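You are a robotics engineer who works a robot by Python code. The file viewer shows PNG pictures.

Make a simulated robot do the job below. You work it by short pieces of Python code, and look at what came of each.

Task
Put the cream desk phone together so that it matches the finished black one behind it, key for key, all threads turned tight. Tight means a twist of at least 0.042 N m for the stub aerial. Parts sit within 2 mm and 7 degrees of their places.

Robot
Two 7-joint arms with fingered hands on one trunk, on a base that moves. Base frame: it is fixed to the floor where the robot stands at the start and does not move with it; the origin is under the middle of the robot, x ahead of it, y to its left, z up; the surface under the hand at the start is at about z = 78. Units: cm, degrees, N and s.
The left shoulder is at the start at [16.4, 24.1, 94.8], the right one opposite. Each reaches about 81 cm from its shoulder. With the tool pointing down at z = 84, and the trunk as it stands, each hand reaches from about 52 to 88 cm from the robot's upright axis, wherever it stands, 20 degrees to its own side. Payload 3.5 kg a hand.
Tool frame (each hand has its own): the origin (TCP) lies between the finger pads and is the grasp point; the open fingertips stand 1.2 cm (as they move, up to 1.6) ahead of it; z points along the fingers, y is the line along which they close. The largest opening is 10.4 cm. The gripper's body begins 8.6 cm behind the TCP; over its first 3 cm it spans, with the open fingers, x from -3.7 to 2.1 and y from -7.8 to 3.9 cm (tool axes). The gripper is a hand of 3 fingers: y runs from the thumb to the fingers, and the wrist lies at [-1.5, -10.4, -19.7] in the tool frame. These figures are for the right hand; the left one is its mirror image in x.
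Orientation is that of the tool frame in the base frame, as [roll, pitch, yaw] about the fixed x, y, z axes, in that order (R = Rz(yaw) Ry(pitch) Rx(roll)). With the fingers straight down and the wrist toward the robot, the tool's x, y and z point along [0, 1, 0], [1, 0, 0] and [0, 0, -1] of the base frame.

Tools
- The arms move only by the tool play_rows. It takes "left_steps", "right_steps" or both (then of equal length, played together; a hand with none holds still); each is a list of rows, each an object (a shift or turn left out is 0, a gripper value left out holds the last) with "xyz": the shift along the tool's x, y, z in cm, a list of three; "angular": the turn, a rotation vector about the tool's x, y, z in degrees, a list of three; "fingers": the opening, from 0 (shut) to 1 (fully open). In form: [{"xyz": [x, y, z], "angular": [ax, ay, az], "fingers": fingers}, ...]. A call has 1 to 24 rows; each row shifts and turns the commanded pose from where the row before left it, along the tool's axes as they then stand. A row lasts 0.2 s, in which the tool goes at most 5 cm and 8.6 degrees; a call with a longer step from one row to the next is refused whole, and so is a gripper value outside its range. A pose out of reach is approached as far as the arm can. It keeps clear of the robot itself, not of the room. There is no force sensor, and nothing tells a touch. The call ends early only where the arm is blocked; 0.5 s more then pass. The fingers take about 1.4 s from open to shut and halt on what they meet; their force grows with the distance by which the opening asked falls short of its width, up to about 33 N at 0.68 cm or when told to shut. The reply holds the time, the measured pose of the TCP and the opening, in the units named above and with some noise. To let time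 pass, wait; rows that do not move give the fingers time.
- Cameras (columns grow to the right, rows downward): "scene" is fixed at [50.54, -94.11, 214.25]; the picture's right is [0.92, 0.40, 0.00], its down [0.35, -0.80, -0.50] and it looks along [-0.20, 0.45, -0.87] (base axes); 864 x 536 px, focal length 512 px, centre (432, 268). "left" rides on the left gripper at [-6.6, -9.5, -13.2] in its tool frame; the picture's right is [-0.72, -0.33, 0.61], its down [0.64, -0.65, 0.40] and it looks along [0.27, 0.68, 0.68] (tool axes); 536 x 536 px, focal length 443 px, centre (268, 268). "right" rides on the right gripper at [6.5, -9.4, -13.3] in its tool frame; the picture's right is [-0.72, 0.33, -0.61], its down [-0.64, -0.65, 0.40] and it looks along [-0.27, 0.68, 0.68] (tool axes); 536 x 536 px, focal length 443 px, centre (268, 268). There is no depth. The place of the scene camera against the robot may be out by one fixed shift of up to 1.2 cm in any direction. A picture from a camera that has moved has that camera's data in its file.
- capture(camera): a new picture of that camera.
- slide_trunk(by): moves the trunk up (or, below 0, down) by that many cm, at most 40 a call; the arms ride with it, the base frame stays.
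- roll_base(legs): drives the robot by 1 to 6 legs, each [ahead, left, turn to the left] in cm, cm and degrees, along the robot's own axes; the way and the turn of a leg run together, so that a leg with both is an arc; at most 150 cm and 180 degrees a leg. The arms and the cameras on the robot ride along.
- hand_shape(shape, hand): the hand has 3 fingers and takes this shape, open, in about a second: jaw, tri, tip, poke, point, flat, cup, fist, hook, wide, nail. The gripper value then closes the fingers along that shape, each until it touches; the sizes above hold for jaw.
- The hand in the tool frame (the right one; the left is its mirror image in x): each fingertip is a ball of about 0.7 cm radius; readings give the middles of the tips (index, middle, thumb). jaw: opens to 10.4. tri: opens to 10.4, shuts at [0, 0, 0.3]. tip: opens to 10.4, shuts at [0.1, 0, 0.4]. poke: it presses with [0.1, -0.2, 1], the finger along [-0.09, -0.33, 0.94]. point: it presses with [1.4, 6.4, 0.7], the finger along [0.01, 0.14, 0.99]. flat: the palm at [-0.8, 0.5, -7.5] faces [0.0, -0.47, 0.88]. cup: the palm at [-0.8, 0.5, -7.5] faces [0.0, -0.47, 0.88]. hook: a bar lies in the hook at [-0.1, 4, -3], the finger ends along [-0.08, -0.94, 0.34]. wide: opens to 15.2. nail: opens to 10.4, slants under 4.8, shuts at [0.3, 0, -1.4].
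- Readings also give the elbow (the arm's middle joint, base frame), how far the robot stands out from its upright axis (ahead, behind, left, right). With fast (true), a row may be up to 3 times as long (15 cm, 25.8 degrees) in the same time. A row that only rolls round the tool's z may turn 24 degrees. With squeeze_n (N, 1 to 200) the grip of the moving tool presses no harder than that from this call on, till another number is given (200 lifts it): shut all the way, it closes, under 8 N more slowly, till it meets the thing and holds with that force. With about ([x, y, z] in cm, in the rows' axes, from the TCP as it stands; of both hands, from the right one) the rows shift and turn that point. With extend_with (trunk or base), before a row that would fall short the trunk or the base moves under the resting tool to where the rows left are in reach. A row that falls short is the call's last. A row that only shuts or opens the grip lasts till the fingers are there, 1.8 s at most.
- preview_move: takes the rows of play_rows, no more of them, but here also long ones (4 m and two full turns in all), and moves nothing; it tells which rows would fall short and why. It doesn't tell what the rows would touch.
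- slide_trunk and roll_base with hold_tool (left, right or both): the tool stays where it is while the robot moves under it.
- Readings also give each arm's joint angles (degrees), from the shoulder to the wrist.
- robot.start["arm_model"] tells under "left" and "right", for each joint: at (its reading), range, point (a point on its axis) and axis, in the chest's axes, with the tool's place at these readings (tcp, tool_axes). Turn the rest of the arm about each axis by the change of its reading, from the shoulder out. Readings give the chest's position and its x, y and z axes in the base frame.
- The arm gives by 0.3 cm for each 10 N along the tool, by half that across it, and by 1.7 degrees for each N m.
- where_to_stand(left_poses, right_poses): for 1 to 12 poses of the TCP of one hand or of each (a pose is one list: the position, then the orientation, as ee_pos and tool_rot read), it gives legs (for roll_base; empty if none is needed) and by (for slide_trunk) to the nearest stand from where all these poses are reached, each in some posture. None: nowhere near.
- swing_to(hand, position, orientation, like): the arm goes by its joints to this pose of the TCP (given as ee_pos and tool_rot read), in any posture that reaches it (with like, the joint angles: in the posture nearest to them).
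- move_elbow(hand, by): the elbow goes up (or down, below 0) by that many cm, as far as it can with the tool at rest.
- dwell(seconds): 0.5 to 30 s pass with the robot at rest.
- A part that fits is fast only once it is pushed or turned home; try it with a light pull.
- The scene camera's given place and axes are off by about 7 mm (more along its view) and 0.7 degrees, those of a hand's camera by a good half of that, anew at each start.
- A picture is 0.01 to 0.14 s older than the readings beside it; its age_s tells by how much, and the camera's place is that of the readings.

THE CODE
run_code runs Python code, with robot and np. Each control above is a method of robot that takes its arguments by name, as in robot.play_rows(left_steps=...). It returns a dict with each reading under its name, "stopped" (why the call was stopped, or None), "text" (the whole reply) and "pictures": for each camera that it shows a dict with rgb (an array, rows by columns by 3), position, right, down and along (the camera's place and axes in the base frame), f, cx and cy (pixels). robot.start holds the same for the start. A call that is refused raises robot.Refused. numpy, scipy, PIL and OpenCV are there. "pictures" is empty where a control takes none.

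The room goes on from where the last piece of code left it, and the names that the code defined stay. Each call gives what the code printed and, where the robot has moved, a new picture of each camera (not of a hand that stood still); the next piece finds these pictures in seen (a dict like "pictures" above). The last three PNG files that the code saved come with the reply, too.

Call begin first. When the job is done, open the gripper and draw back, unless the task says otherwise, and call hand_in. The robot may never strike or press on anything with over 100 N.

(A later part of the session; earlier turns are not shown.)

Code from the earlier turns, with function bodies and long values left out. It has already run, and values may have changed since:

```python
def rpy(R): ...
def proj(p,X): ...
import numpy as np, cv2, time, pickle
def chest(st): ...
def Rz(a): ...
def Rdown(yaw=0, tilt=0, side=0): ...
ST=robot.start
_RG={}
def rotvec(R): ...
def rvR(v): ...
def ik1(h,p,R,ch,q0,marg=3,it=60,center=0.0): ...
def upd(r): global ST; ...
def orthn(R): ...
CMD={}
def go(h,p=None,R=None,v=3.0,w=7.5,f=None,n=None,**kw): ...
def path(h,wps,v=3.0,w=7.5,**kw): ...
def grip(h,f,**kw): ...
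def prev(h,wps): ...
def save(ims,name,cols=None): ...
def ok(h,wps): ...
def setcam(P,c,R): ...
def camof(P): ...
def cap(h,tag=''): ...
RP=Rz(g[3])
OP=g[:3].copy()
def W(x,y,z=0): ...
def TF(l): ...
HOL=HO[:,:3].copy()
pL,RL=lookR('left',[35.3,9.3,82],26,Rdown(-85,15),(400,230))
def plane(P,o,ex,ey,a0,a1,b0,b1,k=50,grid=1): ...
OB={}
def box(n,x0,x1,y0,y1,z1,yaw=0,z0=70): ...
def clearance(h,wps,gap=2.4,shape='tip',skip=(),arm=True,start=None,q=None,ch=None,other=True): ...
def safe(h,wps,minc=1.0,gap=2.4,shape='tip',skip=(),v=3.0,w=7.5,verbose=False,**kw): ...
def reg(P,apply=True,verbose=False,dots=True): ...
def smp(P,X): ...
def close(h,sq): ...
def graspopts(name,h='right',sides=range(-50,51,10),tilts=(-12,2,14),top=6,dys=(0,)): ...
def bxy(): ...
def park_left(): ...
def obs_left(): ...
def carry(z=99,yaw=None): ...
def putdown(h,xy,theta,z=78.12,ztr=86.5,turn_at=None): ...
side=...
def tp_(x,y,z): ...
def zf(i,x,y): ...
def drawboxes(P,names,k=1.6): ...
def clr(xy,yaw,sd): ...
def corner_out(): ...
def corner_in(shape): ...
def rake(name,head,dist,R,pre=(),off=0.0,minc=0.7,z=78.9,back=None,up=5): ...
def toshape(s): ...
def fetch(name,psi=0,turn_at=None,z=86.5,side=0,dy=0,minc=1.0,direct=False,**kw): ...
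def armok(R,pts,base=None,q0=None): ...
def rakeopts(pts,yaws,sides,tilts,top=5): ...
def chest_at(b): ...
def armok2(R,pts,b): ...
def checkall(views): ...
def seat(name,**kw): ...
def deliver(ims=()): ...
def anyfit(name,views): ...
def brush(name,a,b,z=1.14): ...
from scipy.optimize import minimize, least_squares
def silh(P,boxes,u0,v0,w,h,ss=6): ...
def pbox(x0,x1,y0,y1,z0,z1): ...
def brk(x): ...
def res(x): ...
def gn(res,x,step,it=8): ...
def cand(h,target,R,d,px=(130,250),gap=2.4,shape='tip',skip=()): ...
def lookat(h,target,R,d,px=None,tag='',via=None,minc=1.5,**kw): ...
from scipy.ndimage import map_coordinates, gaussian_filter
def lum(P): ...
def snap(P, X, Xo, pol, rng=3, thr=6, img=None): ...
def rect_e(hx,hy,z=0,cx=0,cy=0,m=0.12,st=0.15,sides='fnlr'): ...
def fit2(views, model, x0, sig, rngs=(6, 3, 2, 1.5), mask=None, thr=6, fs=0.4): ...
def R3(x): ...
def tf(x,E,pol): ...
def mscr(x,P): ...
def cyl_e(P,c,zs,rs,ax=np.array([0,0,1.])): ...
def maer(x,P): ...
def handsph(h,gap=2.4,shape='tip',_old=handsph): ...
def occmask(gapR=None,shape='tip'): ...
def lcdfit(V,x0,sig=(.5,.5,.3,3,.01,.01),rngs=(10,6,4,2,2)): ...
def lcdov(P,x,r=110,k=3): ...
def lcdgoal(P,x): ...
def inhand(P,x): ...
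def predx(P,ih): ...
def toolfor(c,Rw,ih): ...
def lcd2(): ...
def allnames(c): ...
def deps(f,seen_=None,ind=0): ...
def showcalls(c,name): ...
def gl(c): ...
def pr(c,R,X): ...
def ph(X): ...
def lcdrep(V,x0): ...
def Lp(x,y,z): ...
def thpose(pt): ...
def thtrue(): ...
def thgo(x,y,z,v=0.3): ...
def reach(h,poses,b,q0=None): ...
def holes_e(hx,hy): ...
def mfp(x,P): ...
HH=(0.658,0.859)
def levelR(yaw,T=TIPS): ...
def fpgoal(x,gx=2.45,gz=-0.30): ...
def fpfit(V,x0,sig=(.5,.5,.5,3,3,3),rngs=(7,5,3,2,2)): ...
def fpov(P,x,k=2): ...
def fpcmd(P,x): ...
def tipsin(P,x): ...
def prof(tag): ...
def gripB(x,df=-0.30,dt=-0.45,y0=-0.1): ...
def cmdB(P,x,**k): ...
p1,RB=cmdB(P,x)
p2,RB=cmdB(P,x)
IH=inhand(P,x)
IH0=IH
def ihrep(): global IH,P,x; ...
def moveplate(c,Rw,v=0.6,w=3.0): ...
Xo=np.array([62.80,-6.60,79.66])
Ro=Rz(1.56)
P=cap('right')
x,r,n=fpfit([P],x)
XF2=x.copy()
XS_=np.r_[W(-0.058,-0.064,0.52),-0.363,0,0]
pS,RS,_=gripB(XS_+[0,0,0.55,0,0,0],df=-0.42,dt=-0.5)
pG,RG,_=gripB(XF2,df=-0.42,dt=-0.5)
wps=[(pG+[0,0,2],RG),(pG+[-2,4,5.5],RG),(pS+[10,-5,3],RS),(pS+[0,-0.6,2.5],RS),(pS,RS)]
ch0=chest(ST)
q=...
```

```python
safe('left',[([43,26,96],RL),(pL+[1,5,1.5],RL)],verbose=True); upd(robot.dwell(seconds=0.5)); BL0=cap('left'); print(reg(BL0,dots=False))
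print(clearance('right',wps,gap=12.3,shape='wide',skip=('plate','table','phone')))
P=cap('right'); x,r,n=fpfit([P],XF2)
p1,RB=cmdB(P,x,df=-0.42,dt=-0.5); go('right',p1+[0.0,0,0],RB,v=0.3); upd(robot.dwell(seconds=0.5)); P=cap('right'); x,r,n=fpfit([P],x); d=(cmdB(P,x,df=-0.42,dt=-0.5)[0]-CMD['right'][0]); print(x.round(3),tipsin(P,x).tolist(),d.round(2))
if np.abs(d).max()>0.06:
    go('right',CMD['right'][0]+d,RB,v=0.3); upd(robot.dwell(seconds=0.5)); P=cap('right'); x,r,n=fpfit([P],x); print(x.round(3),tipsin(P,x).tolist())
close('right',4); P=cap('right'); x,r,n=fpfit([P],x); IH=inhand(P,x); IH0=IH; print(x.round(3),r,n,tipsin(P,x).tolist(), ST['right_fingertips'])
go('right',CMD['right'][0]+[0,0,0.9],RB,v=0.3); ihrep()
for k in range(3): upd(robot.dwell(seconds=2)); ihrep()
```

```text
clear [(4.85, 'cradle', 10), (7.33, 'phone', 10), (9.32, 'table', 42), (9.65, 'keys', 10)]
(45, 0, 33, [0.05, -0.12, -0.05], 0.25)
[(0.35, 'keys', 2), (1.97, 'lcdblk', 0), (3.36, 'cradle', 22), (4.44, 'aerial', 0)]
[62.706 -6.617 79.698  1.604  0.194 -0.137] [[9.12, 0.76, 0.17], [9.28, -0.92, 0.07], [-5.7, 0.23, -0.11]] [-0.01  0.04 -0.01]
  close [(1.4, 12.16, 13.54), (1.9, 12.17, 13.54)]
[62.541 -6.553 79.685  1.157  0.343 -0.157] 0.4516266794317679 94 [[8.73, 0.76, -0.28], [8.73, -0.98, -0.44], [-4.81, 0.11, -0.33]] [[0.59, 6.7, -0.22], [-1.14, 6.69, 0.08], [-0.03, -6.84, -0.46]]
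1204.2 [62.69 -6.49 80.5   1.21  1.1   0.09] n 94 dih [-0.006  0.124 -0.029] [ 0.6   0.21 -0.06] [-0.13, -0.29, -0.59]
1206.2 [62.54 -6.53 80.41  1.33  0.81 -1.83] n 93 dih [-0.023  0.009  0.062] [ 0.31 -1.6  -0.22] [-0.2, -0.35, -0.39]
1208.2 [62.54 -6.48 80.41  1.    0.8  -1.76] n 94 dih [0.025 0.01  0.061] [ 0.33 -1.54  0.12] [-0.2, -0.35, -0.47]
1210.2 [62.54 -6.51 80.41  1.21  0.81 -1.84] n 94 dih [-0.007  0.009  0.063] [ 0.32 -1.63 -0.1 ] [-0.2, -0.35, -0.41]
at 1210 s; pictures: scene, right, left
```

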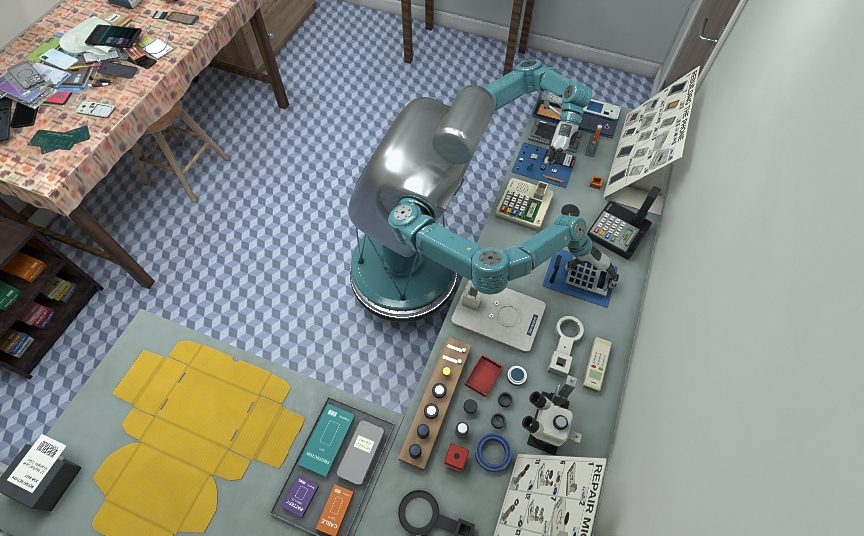

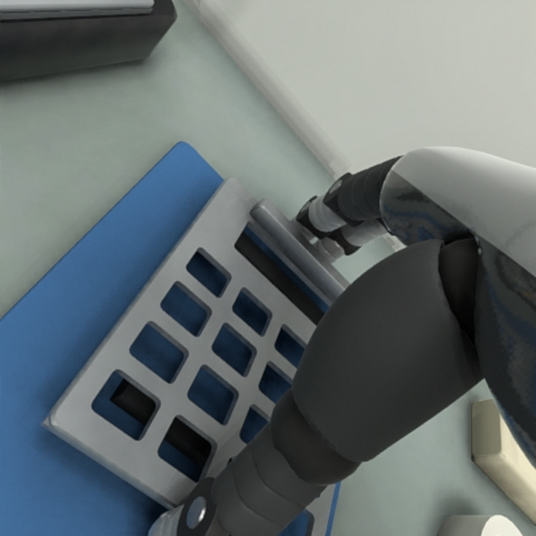

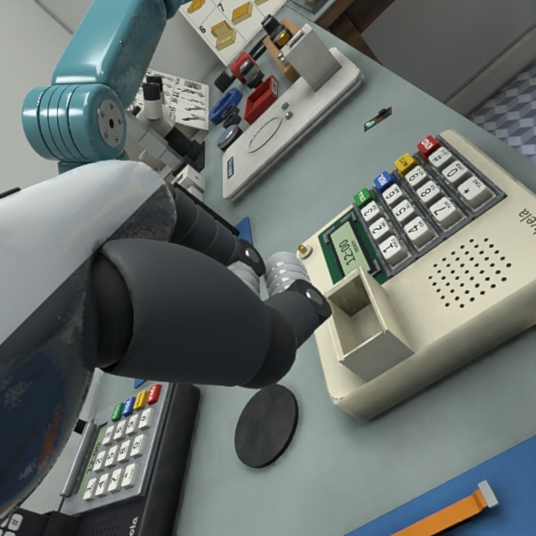

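```python
tp,tR=P['tool']; bz=CMD['right'][0]-tp; dR=tR.T@CMD['right'][1]
def pw(c,yaw): 
    p,R=toolfor(np.array(c,float),Rz(yaw),IH); return (p+bz,orthn(R@dR))
wps=[pw([62.5,-6.5,82.3],1.2),pw([60,-2.5,85],1),pw([46,4.5,85],0),pw([36,8.3,84.7],-0.36),pw([35.37,8.7,83.4],-0.36)]
print(clearance('right',wps,gap=12.3,shape='wide',skip=('plate','table')),ok('right',wps)[0])
path('right',[wps[0]+(1.0,),wps[1]+(1.5,),wps[2]+(2.2,),wps[3]+(2.0,),wps[4]+(0.6,)])
upd(robot.dwell(seconds=0.5))
A=cap('right');B=cap('left')
save([cv2.resize(A['rgb'],None,fx=1.5,fy=1.5),cv2.resize(B['rgb'],None,fx=1.5,fy=1.5)],'a.png',2)
xa,r,n=fpfit([A],predx(A,IH),rngs=(4,3,2,1.5)); print(xa.round(3),r,n, (inhand(A,xa)[0]-IH0[0]).round(3))
```

```text
[(0.52, 'keys', 0), (0.59, 'phone', 0), (2.06, 'lcdblk', 0), (4.13, 'cradle', 21)] True
[35.411  8.706 83.361 -0.162  0.248 -0.112] 0.55397243401014 92 [ 0.007 -0.     0.066]
at 1216 s; pictures: scene, right, a.png
```

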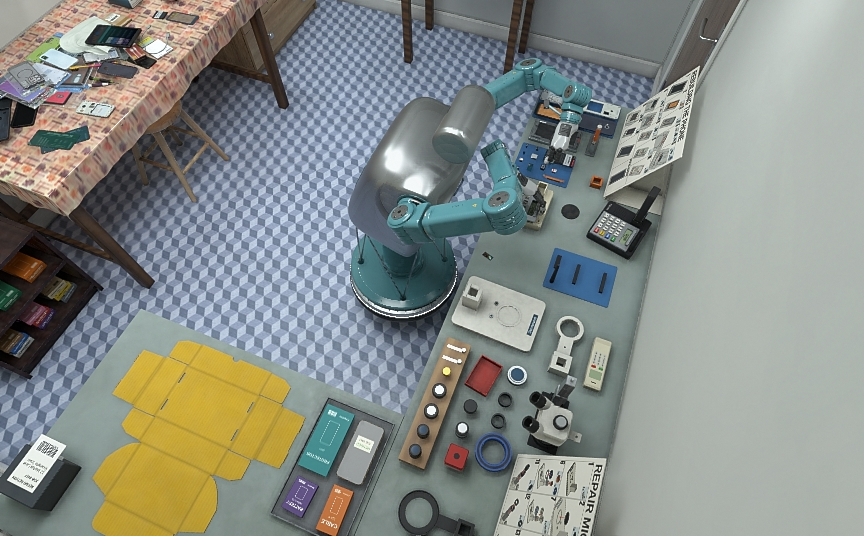

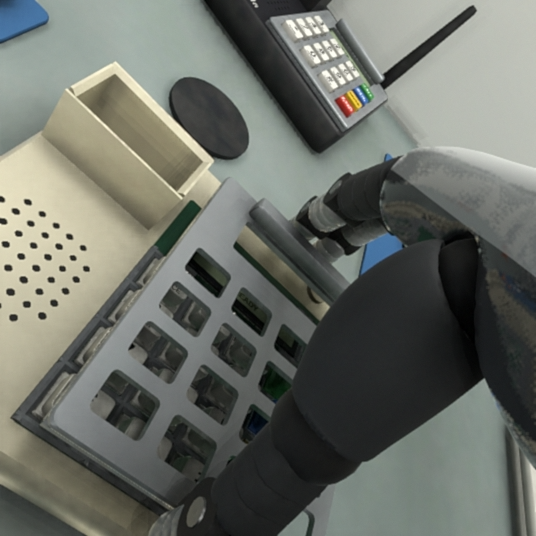

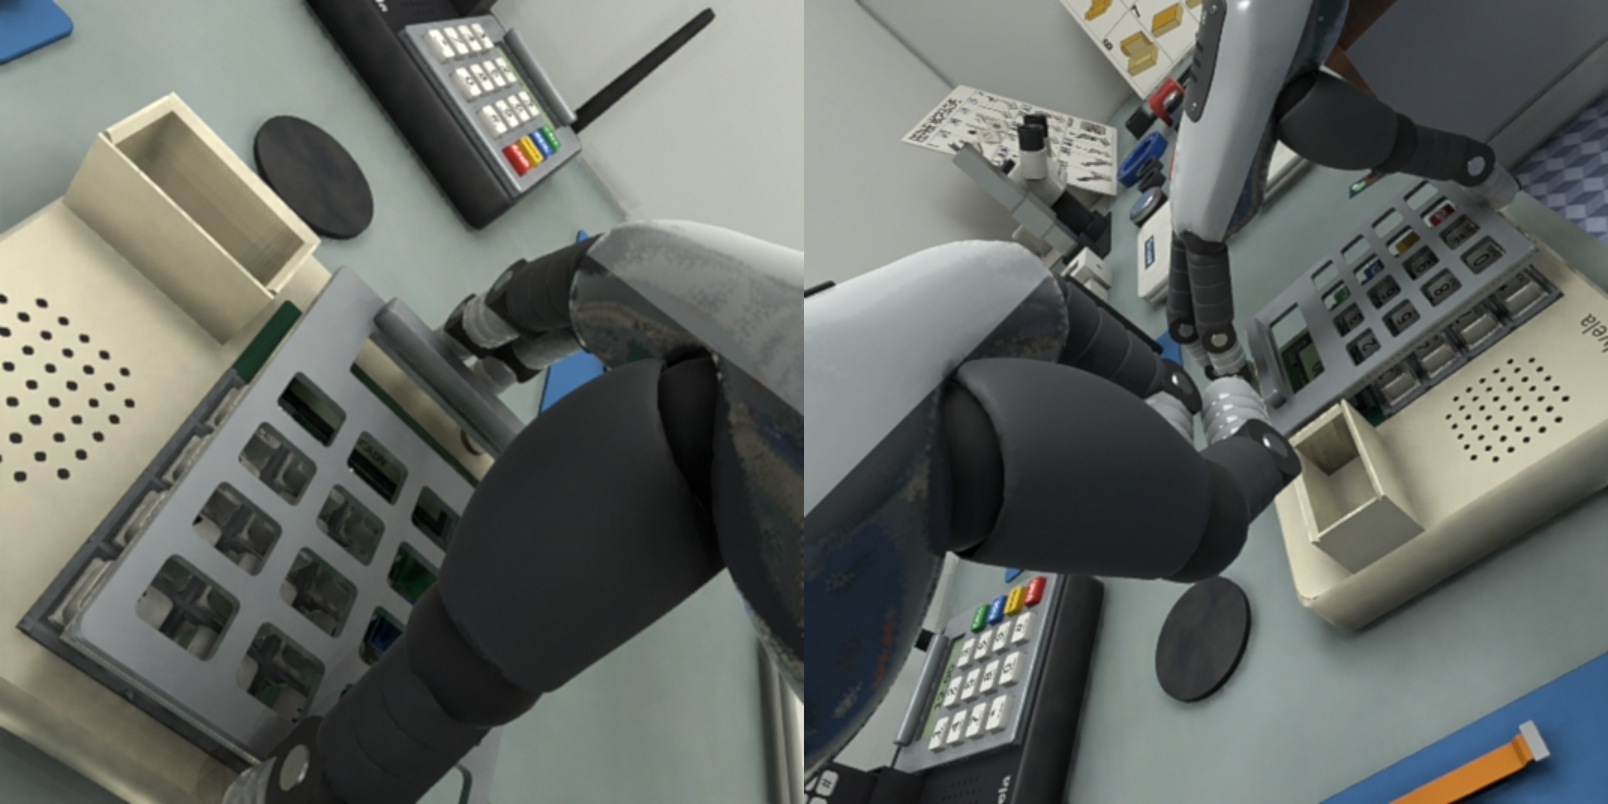

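```python
def holeobs(P,off=np.zeros(2)):
    L=P['rgb'].astype(np.float32).mean(2); uv=proj(P,HOL)+off; vis=occmask(shape=P['st']['right_shape'] if P['st']['right_shape'] in('tip','jaw','wide') else 'tip')(P,HOL); X=[];U=[]
    sc=P['f']*0.2/np.linalg.norm(HOL.mean(0)-P['position'])
    for Xh,(u,v),ok_ in zip(HOL,uv,vis):
        r=int(np.ceil(sc))+2
        if not ok_ or min(u,v)<r+3 or max(u,v)>533-r: continue
        c=np.array([u,v]); good=True
        for it in range(3):
            i0,j0=int(c[1]),int(c[0]); pa=L[i0-r:i0+r+1,j0-r:j0+r+1]
            if pa.shape!=(2*r+1,2*r+1): good=False;break
            yy,xx=np.mgrid[i0-r:i0+r+1,j0-r:j0+r+1]+.5; m=np.hypot(xx-c[0],yy-c[1])<sc+0.8
            bg=np.percentile(pa,75); w=np.clip(bg*0.85-pa,0,None)*m
            if bg<60 or w.max()<0.3*bg: good=False;break
            c=np.array([(w*xx).sum(),(w*yy).sum()])/w.sum()
        if good: X.append(Xh);U.append(c)
    return np.array(X),np.array(U)
def reg2(P,sp=0.12,sr=0.15):
    c0,R0=camof(P); c0=np.array(c0);R0=np.array(R0); off=np.zeros(2)
    for it in range(2):
        X,U=holeobs(P,off); off=np.median(U-proj(P,X),0)
    def cm(a): return c0+a[:3],rvR(np.radians(a[3:]))@R0
    s=least_squares(lambda a:np.r_[((pr(*cm(a),X)-U)/0.12).ravel(),a[:3]/sp,a[3:]/sr],np.zeros(6),loss='soft_l1',f_scale=2)
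    c,R=cm(s.x); setcam(P,c,R); e=np.linalg.norm(pr(c,R,X)-U,axis=1)
    return len(X),s.x.round(2).tolist(),round(float(np.median(e)),2)
print(np.degrees(rotvec(rvR(np.radians(np.array([0,0,10.]))))))
print(reg2(A),reg2(B))
TF=W(-0.058,-0.064,0.52)
def fprep(V,x0,tag='',rngs=(4,3,2,1.5)):
    x,r,n=fpfit(V,x0,rngs=rngs); print(tag,'plate off',((x[:3]-TF)@RP).round(3),'yaw %.2f pitch %.2f roll %.2f'%(x[3]+0.363,x[4],x[5]),'rms %.2f n %d'%(r,n)); return x
xa=fprep([A],xa,'R'); xb=fprep([B],xa,'L',rngs=(6,4,3,2,1.5)); xc=fprep([A,B],xa,'RL')
save([fpov(A,xc)[300:,:700],fpov(B,xc)[150:750,520:]],'a.png',2)
```

```text
[ 0.  0. 10.]
Traceback (most recent call last):
  File "code160", line 26, in <module>
    print(reg2(A),reg2(B))
          ~~~~^^^
  File "code160", line 20, in reg2
    X,U=holeobs(P,off); off=np.median(U-proj(P,X),0)
                                        ~~~~^^^^^
  File "code2", line 13, in proj
    X=np.asarray(X,float)-p['position']
      ~~~~~~~~~~~~~~~~~~~^~~~~~~~~~~~~~
ValueError: operands could not be broadcast together with shapes (0,) (3,)
at 1216 s; pictures: none, as the robot has not moved
```

```python
def holeoff(P):
    uv=proj(P,HOL); k=(uv.min(1)>12)&(uv.max(1)<524); L=gaussian_filter(P['rgb'].astype(np.float32).mean(2),1.0); best=None
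    for du in np.arange(-7,7.1,0.5):
        for dv in np.arange(-7,7.1,0.5):
            s=map_coordinates(L,[uv[k,1]+dv-.5,uv[k,0]+du-.5],order=1).mean()
            if best is None or s<best[0]: best=(s,du,dv)
    return np.array(best[1:])
print(HOL[:3],proj(A,HOL)[:3],holeoff(A),holeoff(B), occmask(shape='wide')(A,HOL).sum(), occmask(shape='wide')(B,HOL).sum())
```

```text
code161:5: RuntimeWarning: Mean of empty slice.
  s=map_coordinates(L,[uv[k,1]+dv-.5,uv[k,0]+du-.5],order=1).mean()
numpy/_core/_methods.py:144: RuntimeWarning: invalid value encountered in divide
  ret = ret.dtype.type(ret / rcount)
[[1.797 8.869 0.001]
 [1.8   8.279 0.001]
 [1.796 7.69  0.001]] [[-366.332  834.691]
 [-359.924  836.219]
 [-353.673  837.837]] [-7. -7.] [-7. -7.] 45 45
at 1216 s; pictures: none, as the robot has not moved
```

```python
HOLW=HOL@RP.T+OP
def holeoff(P):
    uv=proj(P,HOLW); k=(uv.min(1)>12)&(uv.max(1)<524); L=gaussian_filter(P['rgb'].astype(np.float32).mean(2),1.0); best=None
    rr=min(7,0.25*P['f']/np.linalg.norm(HOLW.mean(0)-P['position']))
    for du in np.arange(-rr,rr+.1,0.5):
        for dv in np.arange(-rr,rr+.1,0.5):
            s=map_coordinates(L,[uv[k,1]+dv-.5,uv[k,0]+du-.5],order=1).mean()
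            if best is None or s<best[0]: best=(s,du,dv)
    return np.array(best[1:])
def holeobs(P,off=np.zeros(2)):
    L=P['rgb'].astype(np.float32).mean(2); uv=proj(P,HOLW)+off; vis=occmask(shape=P['st']['right_shape'] if P['st']['right_shape'] in('tip','jaw','wide') else 'tip')(P,HOLW); X=[];U=[]
    sc=P['f']*0.17/np.linalg.norm(HOLW.mean(0)-P['position'])
    for Xh,(u,v),ok_ in zip(HOLW,uv,vis):
        r=int(np.ceil(sc))+2
        if not ok_ or min(u,v)<r+3 or max(u,v)>533-r: continue
        c=np.array([u,v]); good=True
        for it in range(3):
            i0,j0=int(c[1]),int(c[0]); pa=L[i0-r:i0+r+1,j0-r:j0+r+1]
            if pa.shape!=(2*r+1,2*r+1): good=False;break
            yy,xx=np.mgrid[i0-r:i0+r+1,j0-r:j0+r+1]+.5; m=np.hypot(xx-c[0],yy-c[1])<sc+0.8
            bg=np.percentile(pa,75); w=np.clip(bg*0.85-pa,0,None)*m
            if bg<60 or w.max()<0.3*bg: good=False;break
            c=np.array([(w*xx).sum(),(w*yy).sum()])/w.sum()
        if good: X.append(Xh);U.append(c)
    return np.array(X),np.array(U)
def reg2(P,sp=0.12,sr=0.15):
    c0,R0=camof(P); c0=np.array(c0);R0=np.array(R0); off=holeoff(P)
    X,U=holeobs(P,off)
    def cm(a): return c0+a[:3],rvR(np.radians(a[3:]))@R0
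    s=least_squares(lambda a:np.r_[((pr(*cm(a),X)-U)/0.12).ravel(),a[:3]/sp,a[3:]/sr],np.zeros(6),loss='soft_l1',f_scale=2)
    c,R=cm(s.x); setcam(P,c,R); e=np.linalg.norm(pr(c,R,X)-U,axis=1)
    return len(X),s.x.round(2).tolist(),round(float(np.median(e)),2)
print(reg2(A),reg2(B)); print(np.array(B['position'])-BL0['position'])
TF=W(-0.058,-0.064,0.52)
def fprep(V,x0,tag='',rngs=(4,3,2,1.5)):
    x,r,n=fpfit(V,x0,rngs=rngs); print(tag,'plate off',((x[:3]-TF)@RP).round(3),'yaw %.2f pitch %.2f roll %.2f'%(x[3]+0.363,x[4],x[5]),'rms %.2f n %d'%(r,n)); return x
xa=fprep([A],predx(A,IH),'R'); xb=fprep([B],xa,'L',rngs=(6,4,3,2,1.5)); xc=fprep([A,B],xa,'RL')
save([fpov(A,xc)[300:,:700],fpov(B,xc)[150:750,520:]],'a.png',2)
```

```text
(27, [0.07, -0.06, 0.09, 0.01, 0.03, 0.0], 0.06) (45, [0.0, -0.1, 0.09, 0.03, -0.07, 0.06], 0.09)
[-0.047 -0.079  0.071]
R plate off [ 0.116 -0.662  1.838] yaw 0.20 pitch 0.28 roll -0.10 rms 0.55 n 92
L plate off [ 0.156 -0.768  1.72 ] yaw 0.37 pitch 0.02 roll -0.06 rms 0.12 n 150
RL plate off [ 0.153 -0.68   1.779] yaw 0.33 pitch -0.01 roll 0.02 rms 0.25 n 243
at 1216 s; pictures: a.png
```

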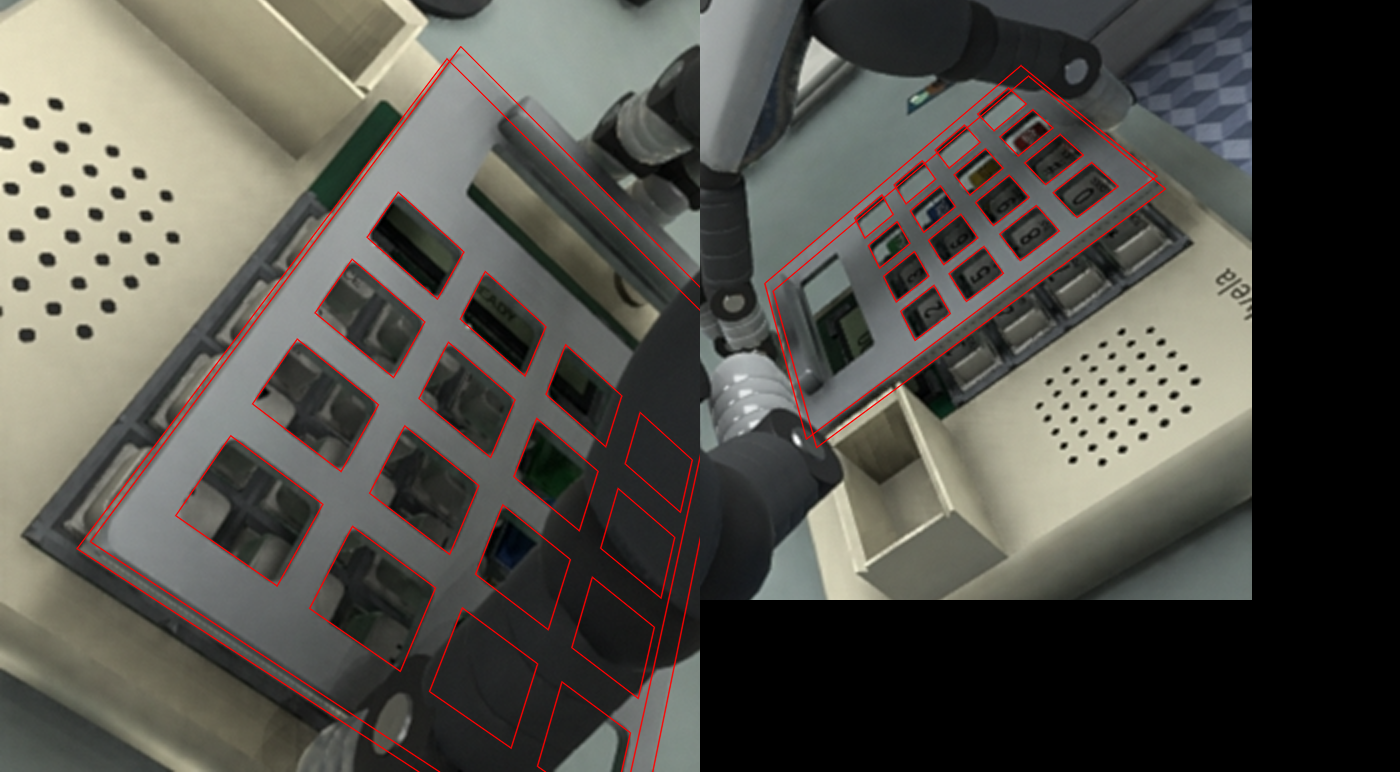

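```python
def fpfit(V,x0,sig=(.5,.5,.5,3,3,3),rngs=(7,5,3,2,2),pol=1):
    ix={id(P):i for i,P in enumerate(V)}
    x,r,n=fit2(V,lambda x,P:[tf(x,holes_e(x[6+2*ix[id(P)]],x[7+2*ix[id(P)]]),pol)],np.r_[x0[:6],np.tile(HH,len(V))],np.r_[sig,[0.03]*(2*len(V))],rngs=rngs,mask=occmask(shape='wide'),fs=0.25)
    fpfit.h=x[6:].round(3); return x[:6],r,n
for V,t in(([A],'R'),([B],'L'),([A,B],'RL')): xc=fprep(V,xc,t); print(fpfit.h)
def fpmeas(rngs=(3,2,1.5)):
    global A,B,P,IH,xc
    upd(robot.dwell(seconds=0.5)); A=cap('right');B=cap('left'); ra=reg2(A);rb=reg2(B); P=A
    xa=fprep([A],predx(A,IH),'  R ',rngs); xb=fprep([B],xa,'  L ',rngs); xc=fprep([A,B],xa,'  RL',rngs); IH=inhand(A,xc)
    print('  reg',ra,rb,'dih',(IH[0]-IH0[0]).round(3),'tips',[ph(t).round(2).tolist() for t in np.array(ST['right_fingertips'])@A['tool'][1].T+A['tool'][0]])
P=A; IH=inhand(A,xc)
moveplate(TF+RP@[0,-0.05,1.05],RP,v=0.3); fpmeas()
save([fpov(A,xc)[300:,:700],fpov(B,xc)[150:750,520:]],'a.png',2)
```

```text
R plate off [ 0.155 -0.686  1.778] yaw 0.25 pitch 0.14 roll -0.08 rms 0.11 n 94
[0.675 0.875]
L plate off [ 0.156 -0.771  1.719] yaw 0.35 pitch 0.04 roll -0.09 rms 0.14 n 150
[0.662 0.855]
RL plate off [ 0.156 -0.686  1.773] yaw 0.28 pitch 0.11 roll 0.00 rms 0.13 n 244
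[0.675 0.875 0.662 0.854]
  R  plate off [ 0.013 -0.051  1.106] yaw 0.20 pitch 0.23 roll -0.19 rms 0.14 n 82
  L  plate off [ 0.023 -0.123  1.035] yaw 0.35 pitch 0.07 roll -0.10 rms 0.15 n 168
  RL plate off [ 0.022 -0.056  1.084] yaw 0.26 pitch 0.15 roll -0.03 rms 0.16 n 250
  reg (36, [0.09, 0.07, -0.01, -0.07, 0.07, -0.01], 0.07) (45, [0.07, -0.08, 0.06, 0.05, -0.08, 0.09], 0.09) dih [-0.015  0.043  0.148] tips [[8.68, 0.71, 1.45], [8.67, -0.98, 1.29], [-4.92, 0.02, 1.3]]
at 1218 s; pictures: scene, right, a.png
```

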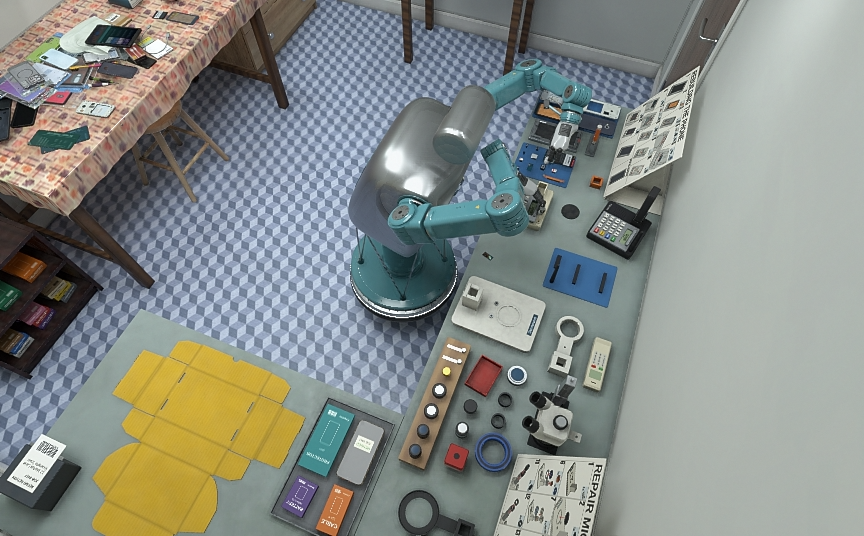

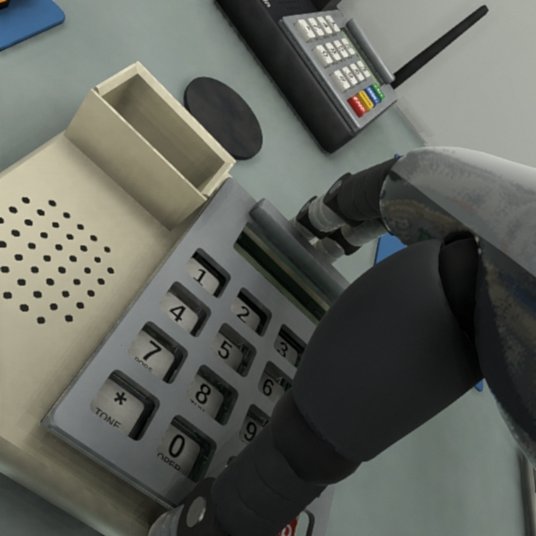

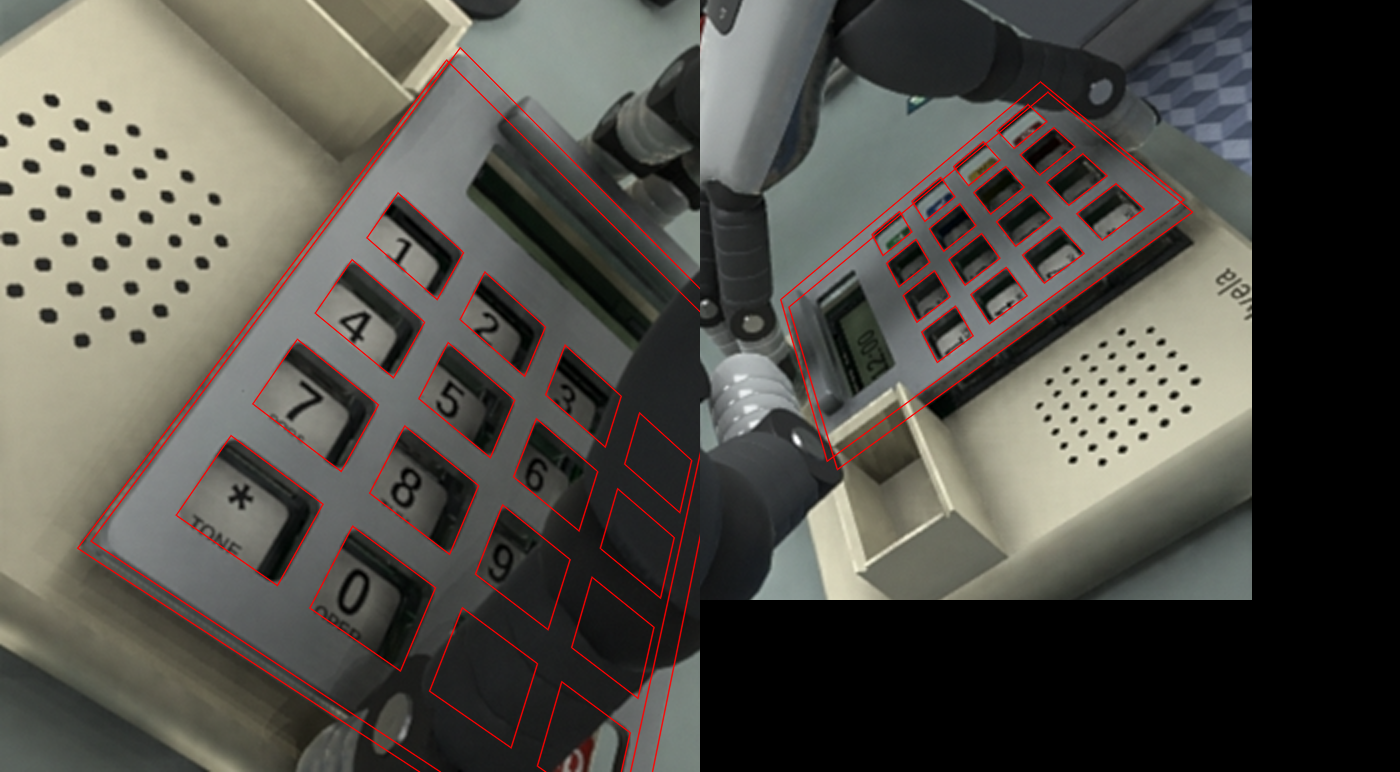

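```python
def off(): return (xc[:3]-TF)@RP
moveplate(TF+RP@[0,0.005,0.84],RP,v=0.15); fpmeas()
for k in range(2):
    o=off()
    if max(abs(o[0]),abs(o[1]))<0.035 and abs(xc[3]+0.363)<0.35: break
    moveplate(TF+RP@[0,0.005,0.82],RP,v=0.15); fpmeas()
o=off(); print(o)
if max(abs(o[0]),abs(o[1]))<0.05:
    moveplate(TF+RP@[o[0]*0.5,o[1]*0.5,0.50],R3(xc),v=0.1); fpmeas()
save([cv2.resize(A['rgb'][150:,:350],None,fx=2,fy=2,interpolation=cv2.INTER_CUBIC),cv2.resize(B['rgb'][75:375,260:],None,fx=2.5,fy=2.5,interpolation=cv2.INTER_CUBIC)],'a.png',2)
```

```text
R  plate off [ 0.02  -0.036  0.756] yaw -0.32 pitch 0.23 roll -0.20 rms 0.09 n 67
  L  plate off [ 0.009 -0.2    0.703] yaw -0.20 pitch -0.08 roll 0.03 rms 0.31 n 160
  RL plate off [ 0.003 -0.023  0.798] yaw -0.27 pitch 0.34 roll 0.04 rms 0.28 n 226
  reg (36, [0.07, 0.05, 0.06, 0.0, 0.07, -0.07], 0.05) (45, [0.07, -0.09, 0.06, 0.04, -0.08, 0.07], 0.09) dih [0.004 0.037 0.102] tips [[8.67, 0.65, 1.12], [8.65, -1.04, 0.96], [-4.93, 0.07, 0.97]]
[ 0.003 -0.023  0.798]
  R  plate off [-0.015  0.035  0.564] yaw -0.29 pitch 0.03 roll -0.21 rms 0.12 n 88
  L  plate off [-0.015 -0.212  0.524] yaw -0.15 pitch -0.10 roll -0.08 rms 0.23 n 145
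  RL plate off [-0.02   0.038  0.577] yaw -0.26 pitch 0.02 roll -0.20 rms 0.19 n 226
  reg (38, [0.07, 0.07, 0.03, 0.04, 0.02, -0.03], 0.05) (45, [0.07, -0.09, 0.07, 0.04, -0.08, 0.08], 0.08) dih [-0.026  0.048  0.161] tips [[8.64, 0.75, 0.96], [8.62, -0.94, 0.8], [-4.96, 0.17, 0.81]]
at 1220 s; pictures: scene, right, a.png
```

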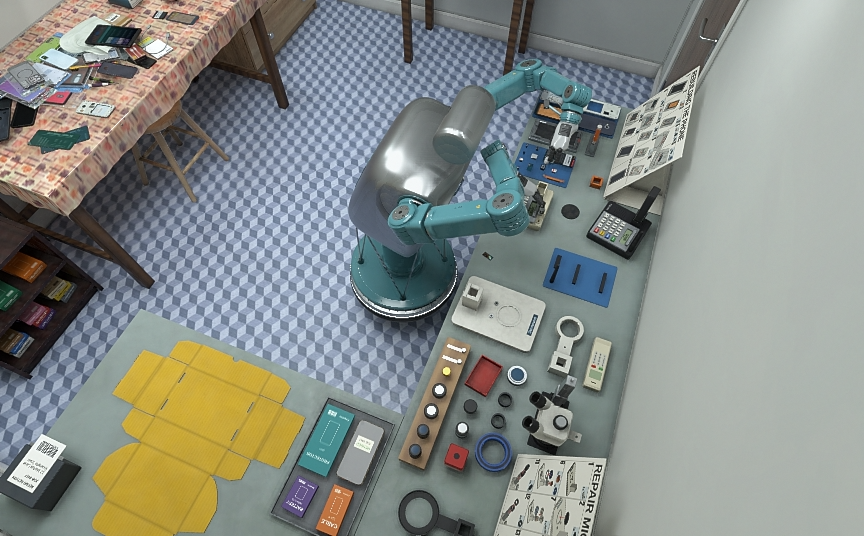

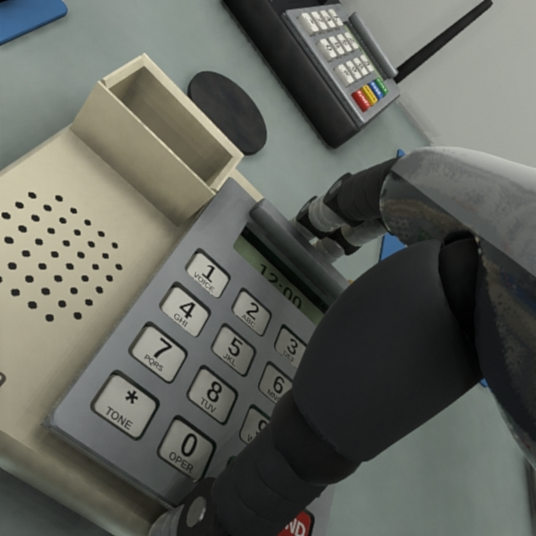

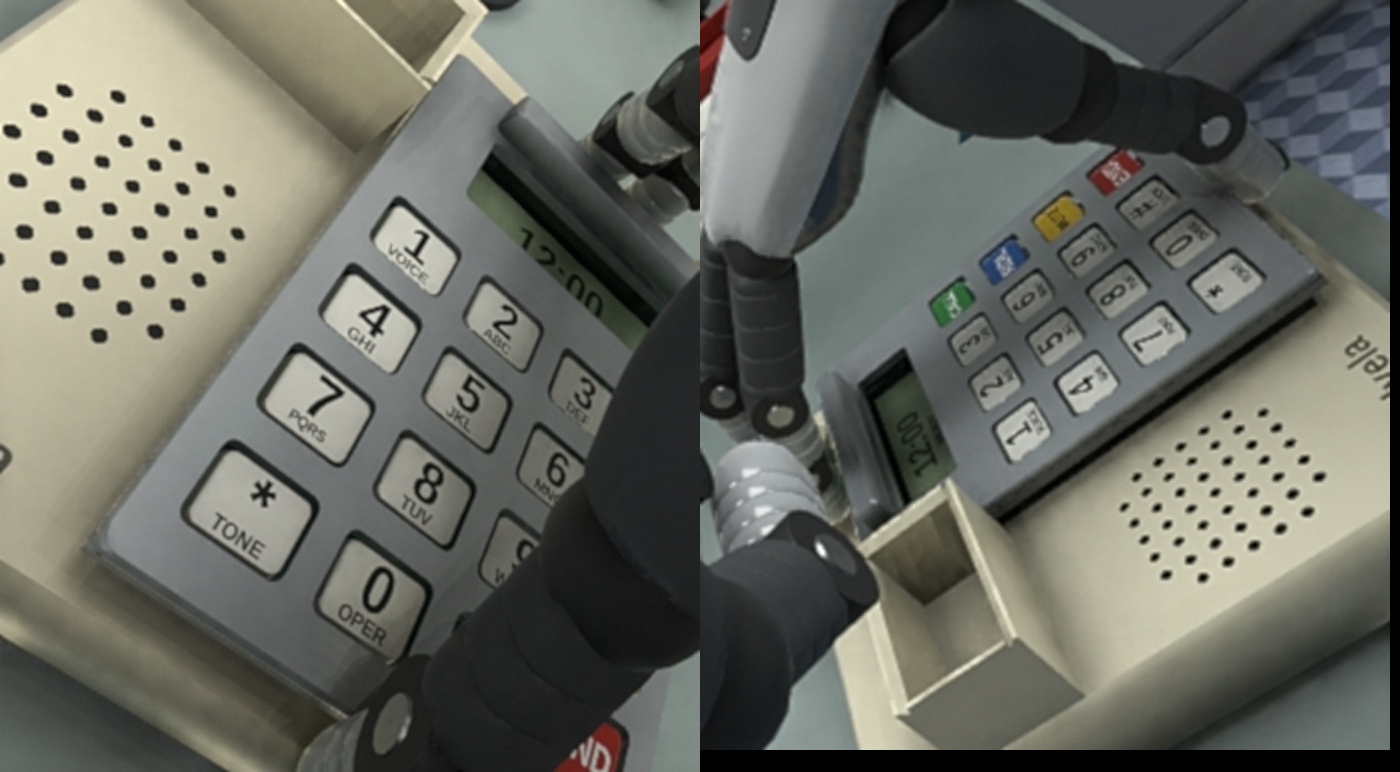

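```python
go('right',CMD['right'][0]+[0,-0.01,-0.12],v=0.1); upd(robot.dwell(seconds=0.5))
grip('right',0.87); upd(robot.dwell(seconds=0.6))
A=cap('right');B=cap('left'); print(reg2(A),reg2(B))
save([cv2.resize(A['rgb'][150:,:350],None,fx=2,fy=2,interpolation=cv2.INTER_CUBIC),cv2.resize(B['rgb'][75:375,260:],None,fx=2.5,fy=2.5,interpolation=cv2.INTER_CUBIC)],'a.png',2)
save([fpov(A,XS_)[300:,:700],fpov(B,XS_)[150:750,520:]],'b.png',2)
```

```text
(39, [0.11, 0.07, 0.03, -0.04, 0.04, -0.01], 0.07) (45, [0.07, -0.09, 0.07, 0.04, -0.08, 0.07], 0.08)
at 1223 s; pictures: scene, right, a.png, b.png
```

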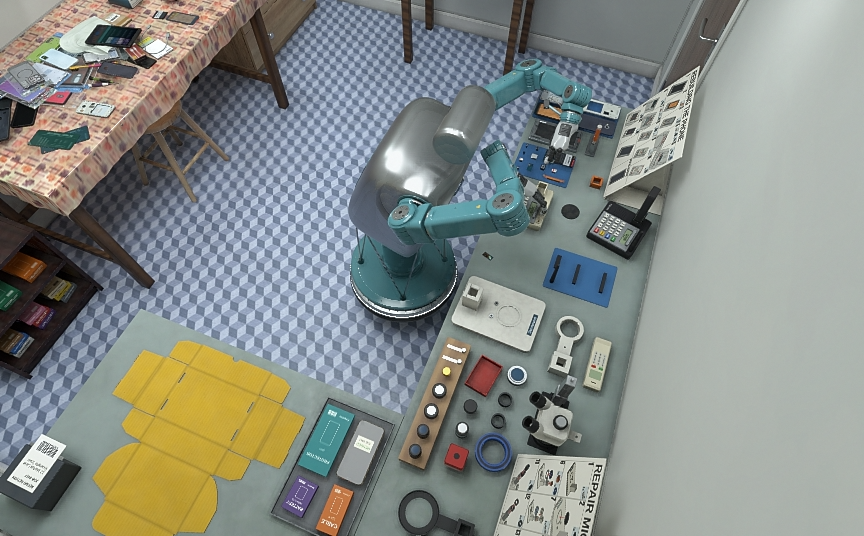

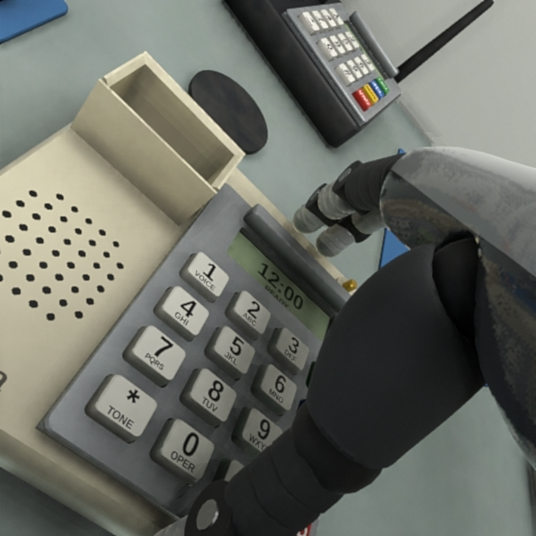

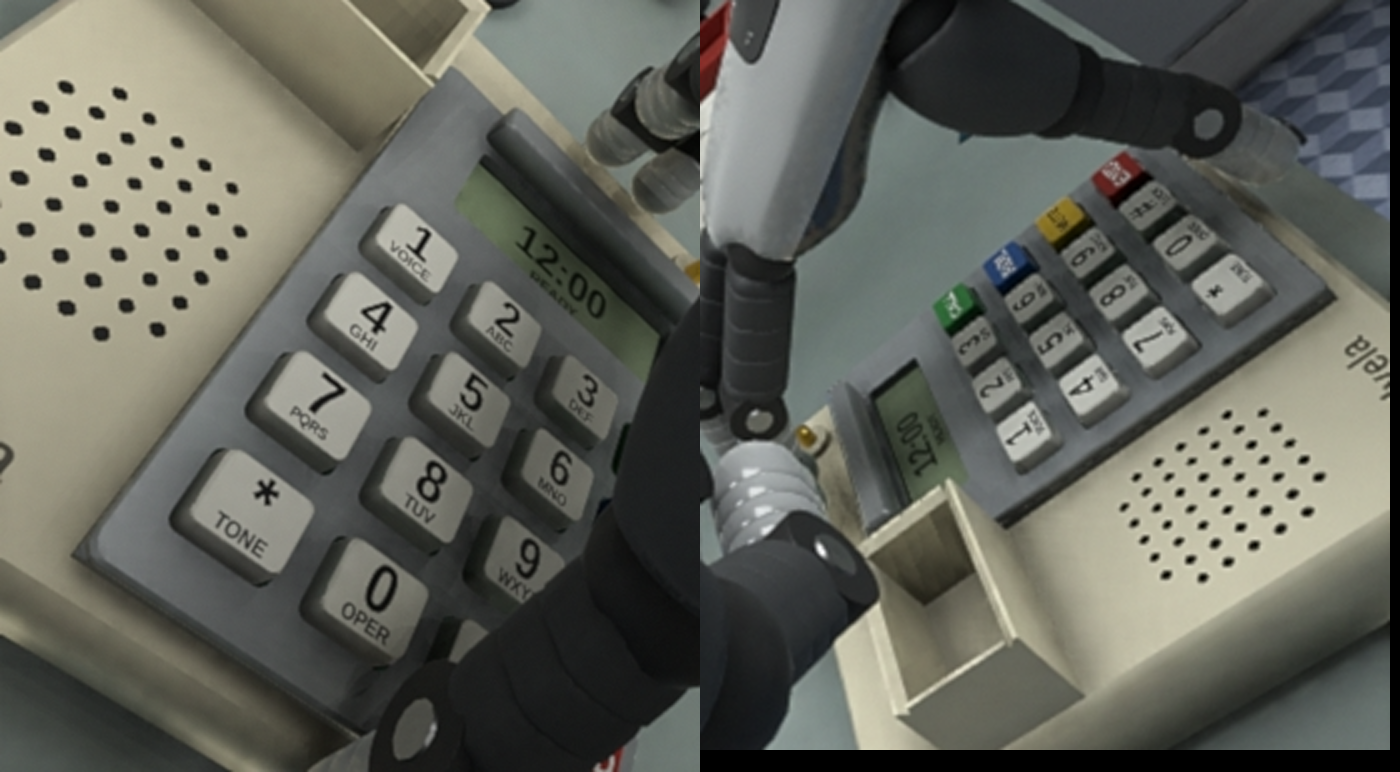

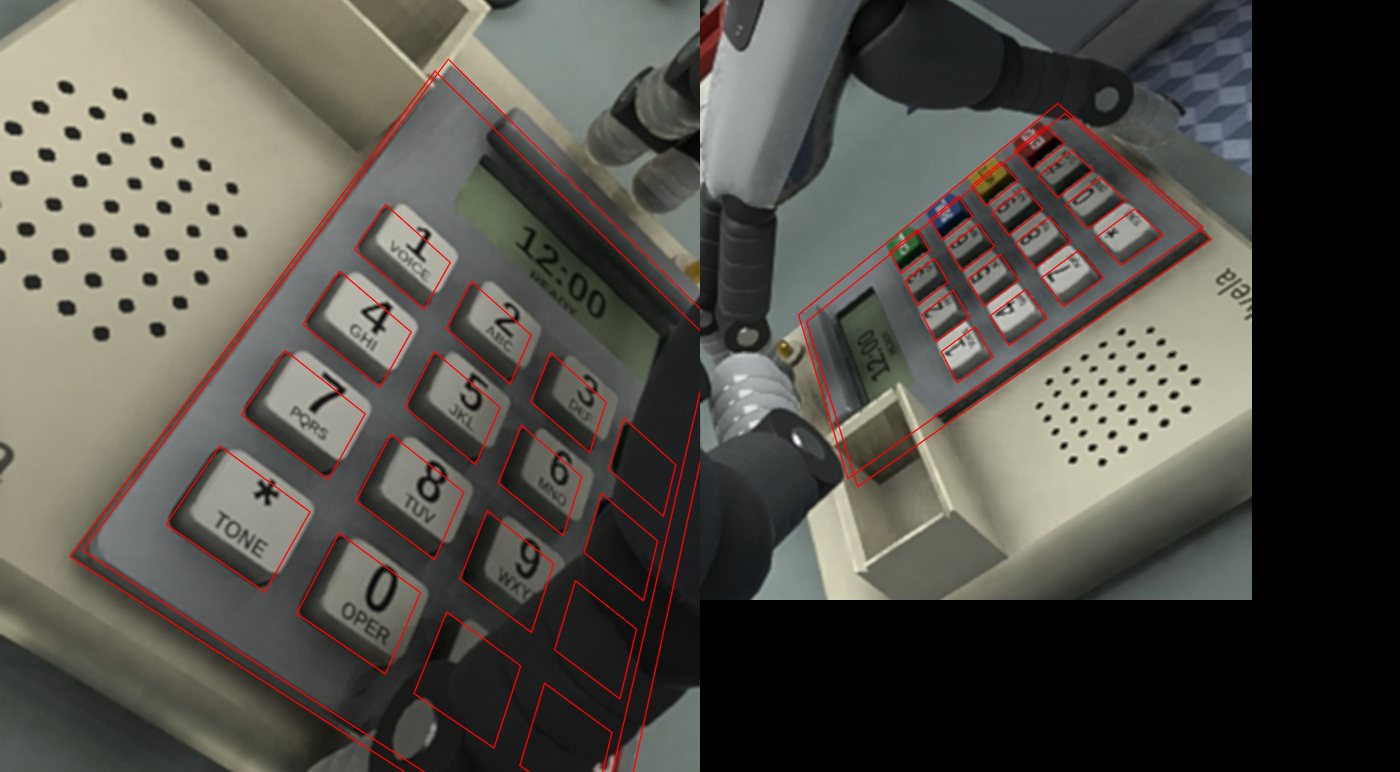

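```python
OB.pop('plate',None); box('blk1',59.5,61,-10.2,-3,79.35); box('blk2',67.5,69.6,-10.2,-3,79.35)
OB['fplate']=(W(1.79,-0.06,0.26),np.array([6.18,5,0.26]),RP); OB['ridge']=(W(7.19,-0.06,0.9),np.array([0.4,3.45,0.42]),RP)
go('right',CMD['right'][0]+[0,0,4],v=0.8)
upd(robot.hand_shape(shape='poke',hand='right')); print(ST['right_fingertips'],ST['right_finger_gap'])
safe('left',[([43,28,96],RL)])
for a,tg,d in [((90,0,-62),W(0,-5,0.3),22),((60,35,0),W(2,-5,0.3),22),((90,38,0),W(2,-5,0.3),22),((20,38,0),W(-4.4,0,0.3),20),((0,35,0),W(-4.4,0,0.3),20)]:
    p,R,c,az,el,cl=cand('right',np.array(tg),Rdown(*a),d,px=(150,230)); print(a,p.round(1),c.round(1),round(az),round(el),cl,reach('right',[(p,R)],ST['robot x, y, heading'][:2]))
```

```text
[[0.2, 0.37, 0.43], [-0.88, -0.29, -4.08], [1.2, 0.25, -3.84]] 0.03
(90, 0, -62) [34.7  0.1 88.5] [20.1 -9.4 89.2] 42 21 [(6.03, 'keys', 10), (6.35, 'fplate', 10), (6.73, 'phone', 10), (9.39, 'ridge', 10)] [10.4]
(60, 35, 0) [39.6 -3.6 82.2] [ 26.6 -13.8  87.5] 59 16 [(0.77, 'mblock', 34), (2.08, 'table', 0), (4.45, 'pcbx', 5), (5.67, 'phone', 10)] [4.0]
(90, 38, 0) [43.3 -1.5 81.9] [ 37.1 -17.1  86.4] 89 13 [(1.7, 'table', 0), (2.23, 'mblock', 35), (3.43, 'phone', 10), (3.51, 'fplate', 10)] [0.0]
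(20, 38, 0) [29.4  2.5 81.4] [12.6  2.9 85.9] 19 13 [(0.7, 'fplate', 10), (0.77, 'phone', 10), (1.05, 'keys', 10), (1.25, 'table', 0)] [9.8]
(0, 35, 0) [27.1  3.4 81.6] [11.8  9.6 86.9] -1 16 [(1.37, 'phone', 10), (1.72, 'fplate', 10), (2.03, 'table', 0), (2.39, 'keys', 10)] [6.0]
at 1228 s; pictures: scene, right, left
```

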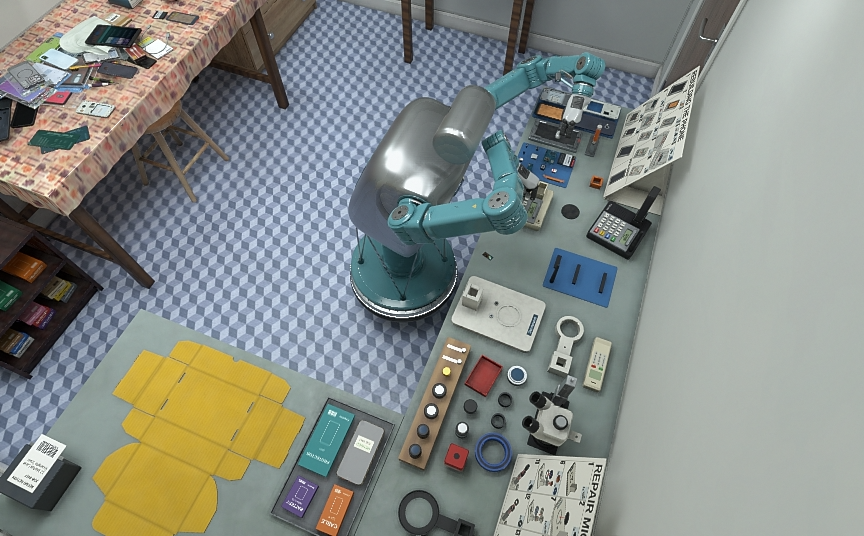

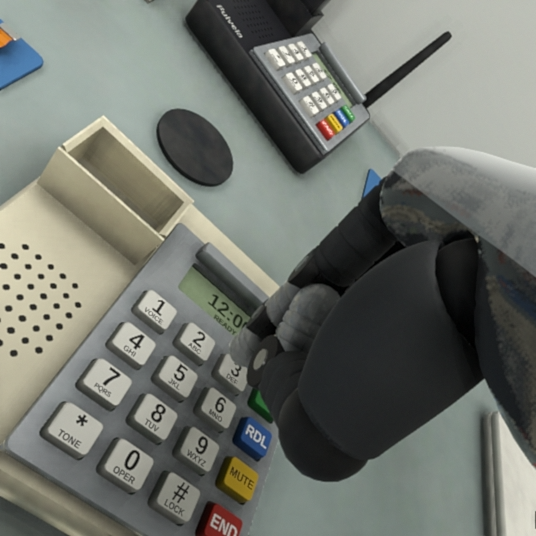

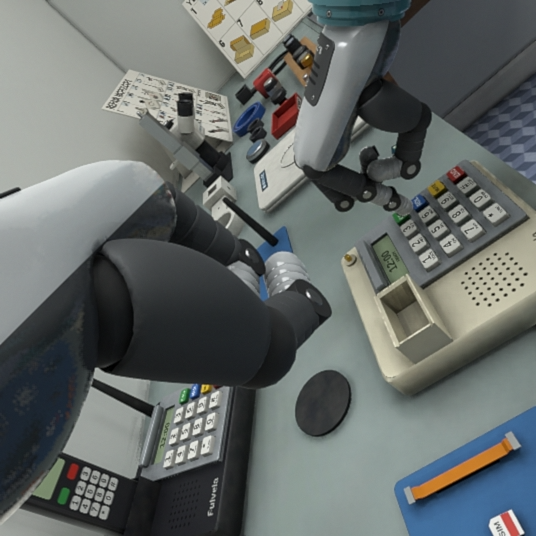

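```python
V1=lookat('right',W(2,-5,0.5),Rdown(90,28,0),22,px=(150,230),tag='rim',via=[([41,3,92],Rdown(45,10,0)),([43,-1,88],Rdown(90,28,0))],minc=1.5)
try: print(reg2(V1))
except Exception as ex: print('noreg',ex)
def side(P,y,sg): return plane(P,W(0,y,0),sg*RP[:,0],[0,0,-1.],(-5 if sg>0 else -9.5),(9.5 if sg>0 else 5),-1.6,0.8,k=100,grid=0.5)
save([side(B,4.94,-1),side(V1,-5.06,1),plane(A,W(-4.39,0,0),-RP[:,1],[0,0,-1.],-6,6,-1.6,0.8,k=100,grid=0.5)],'a.png',1)
```

```text
Traceback (most recent call last):
  File "code167", line 1, in <module>
    V1=lookat('right',W(2,-5,0.5),Rdown(90,28,0),22,px=(150,230),tag='rim',via=[([41,3,92],Rdown(45,10,0)),([43,-1,88],Rdown(90,28,0))],minc=1.5)
  File "code121", line 7, in lookat
    safe(h,(via or [])+[(p,R)],minc=minc,**kw); upd(robot.dwell(seconds=0.5)); return cap(h,tag)
    ~~~~^^^^^^^^^^^^^^^^^^^^^^^^^^^^^^^^^^^^^^
RuntimeError: too close [(1.21, 'mblock', 46), (3.17, 'table', 0), (3.2, 'keys', 0), (3.58, 'fplate', 10)]
at 1228 s; pictures: none, as the robot has not moved
```

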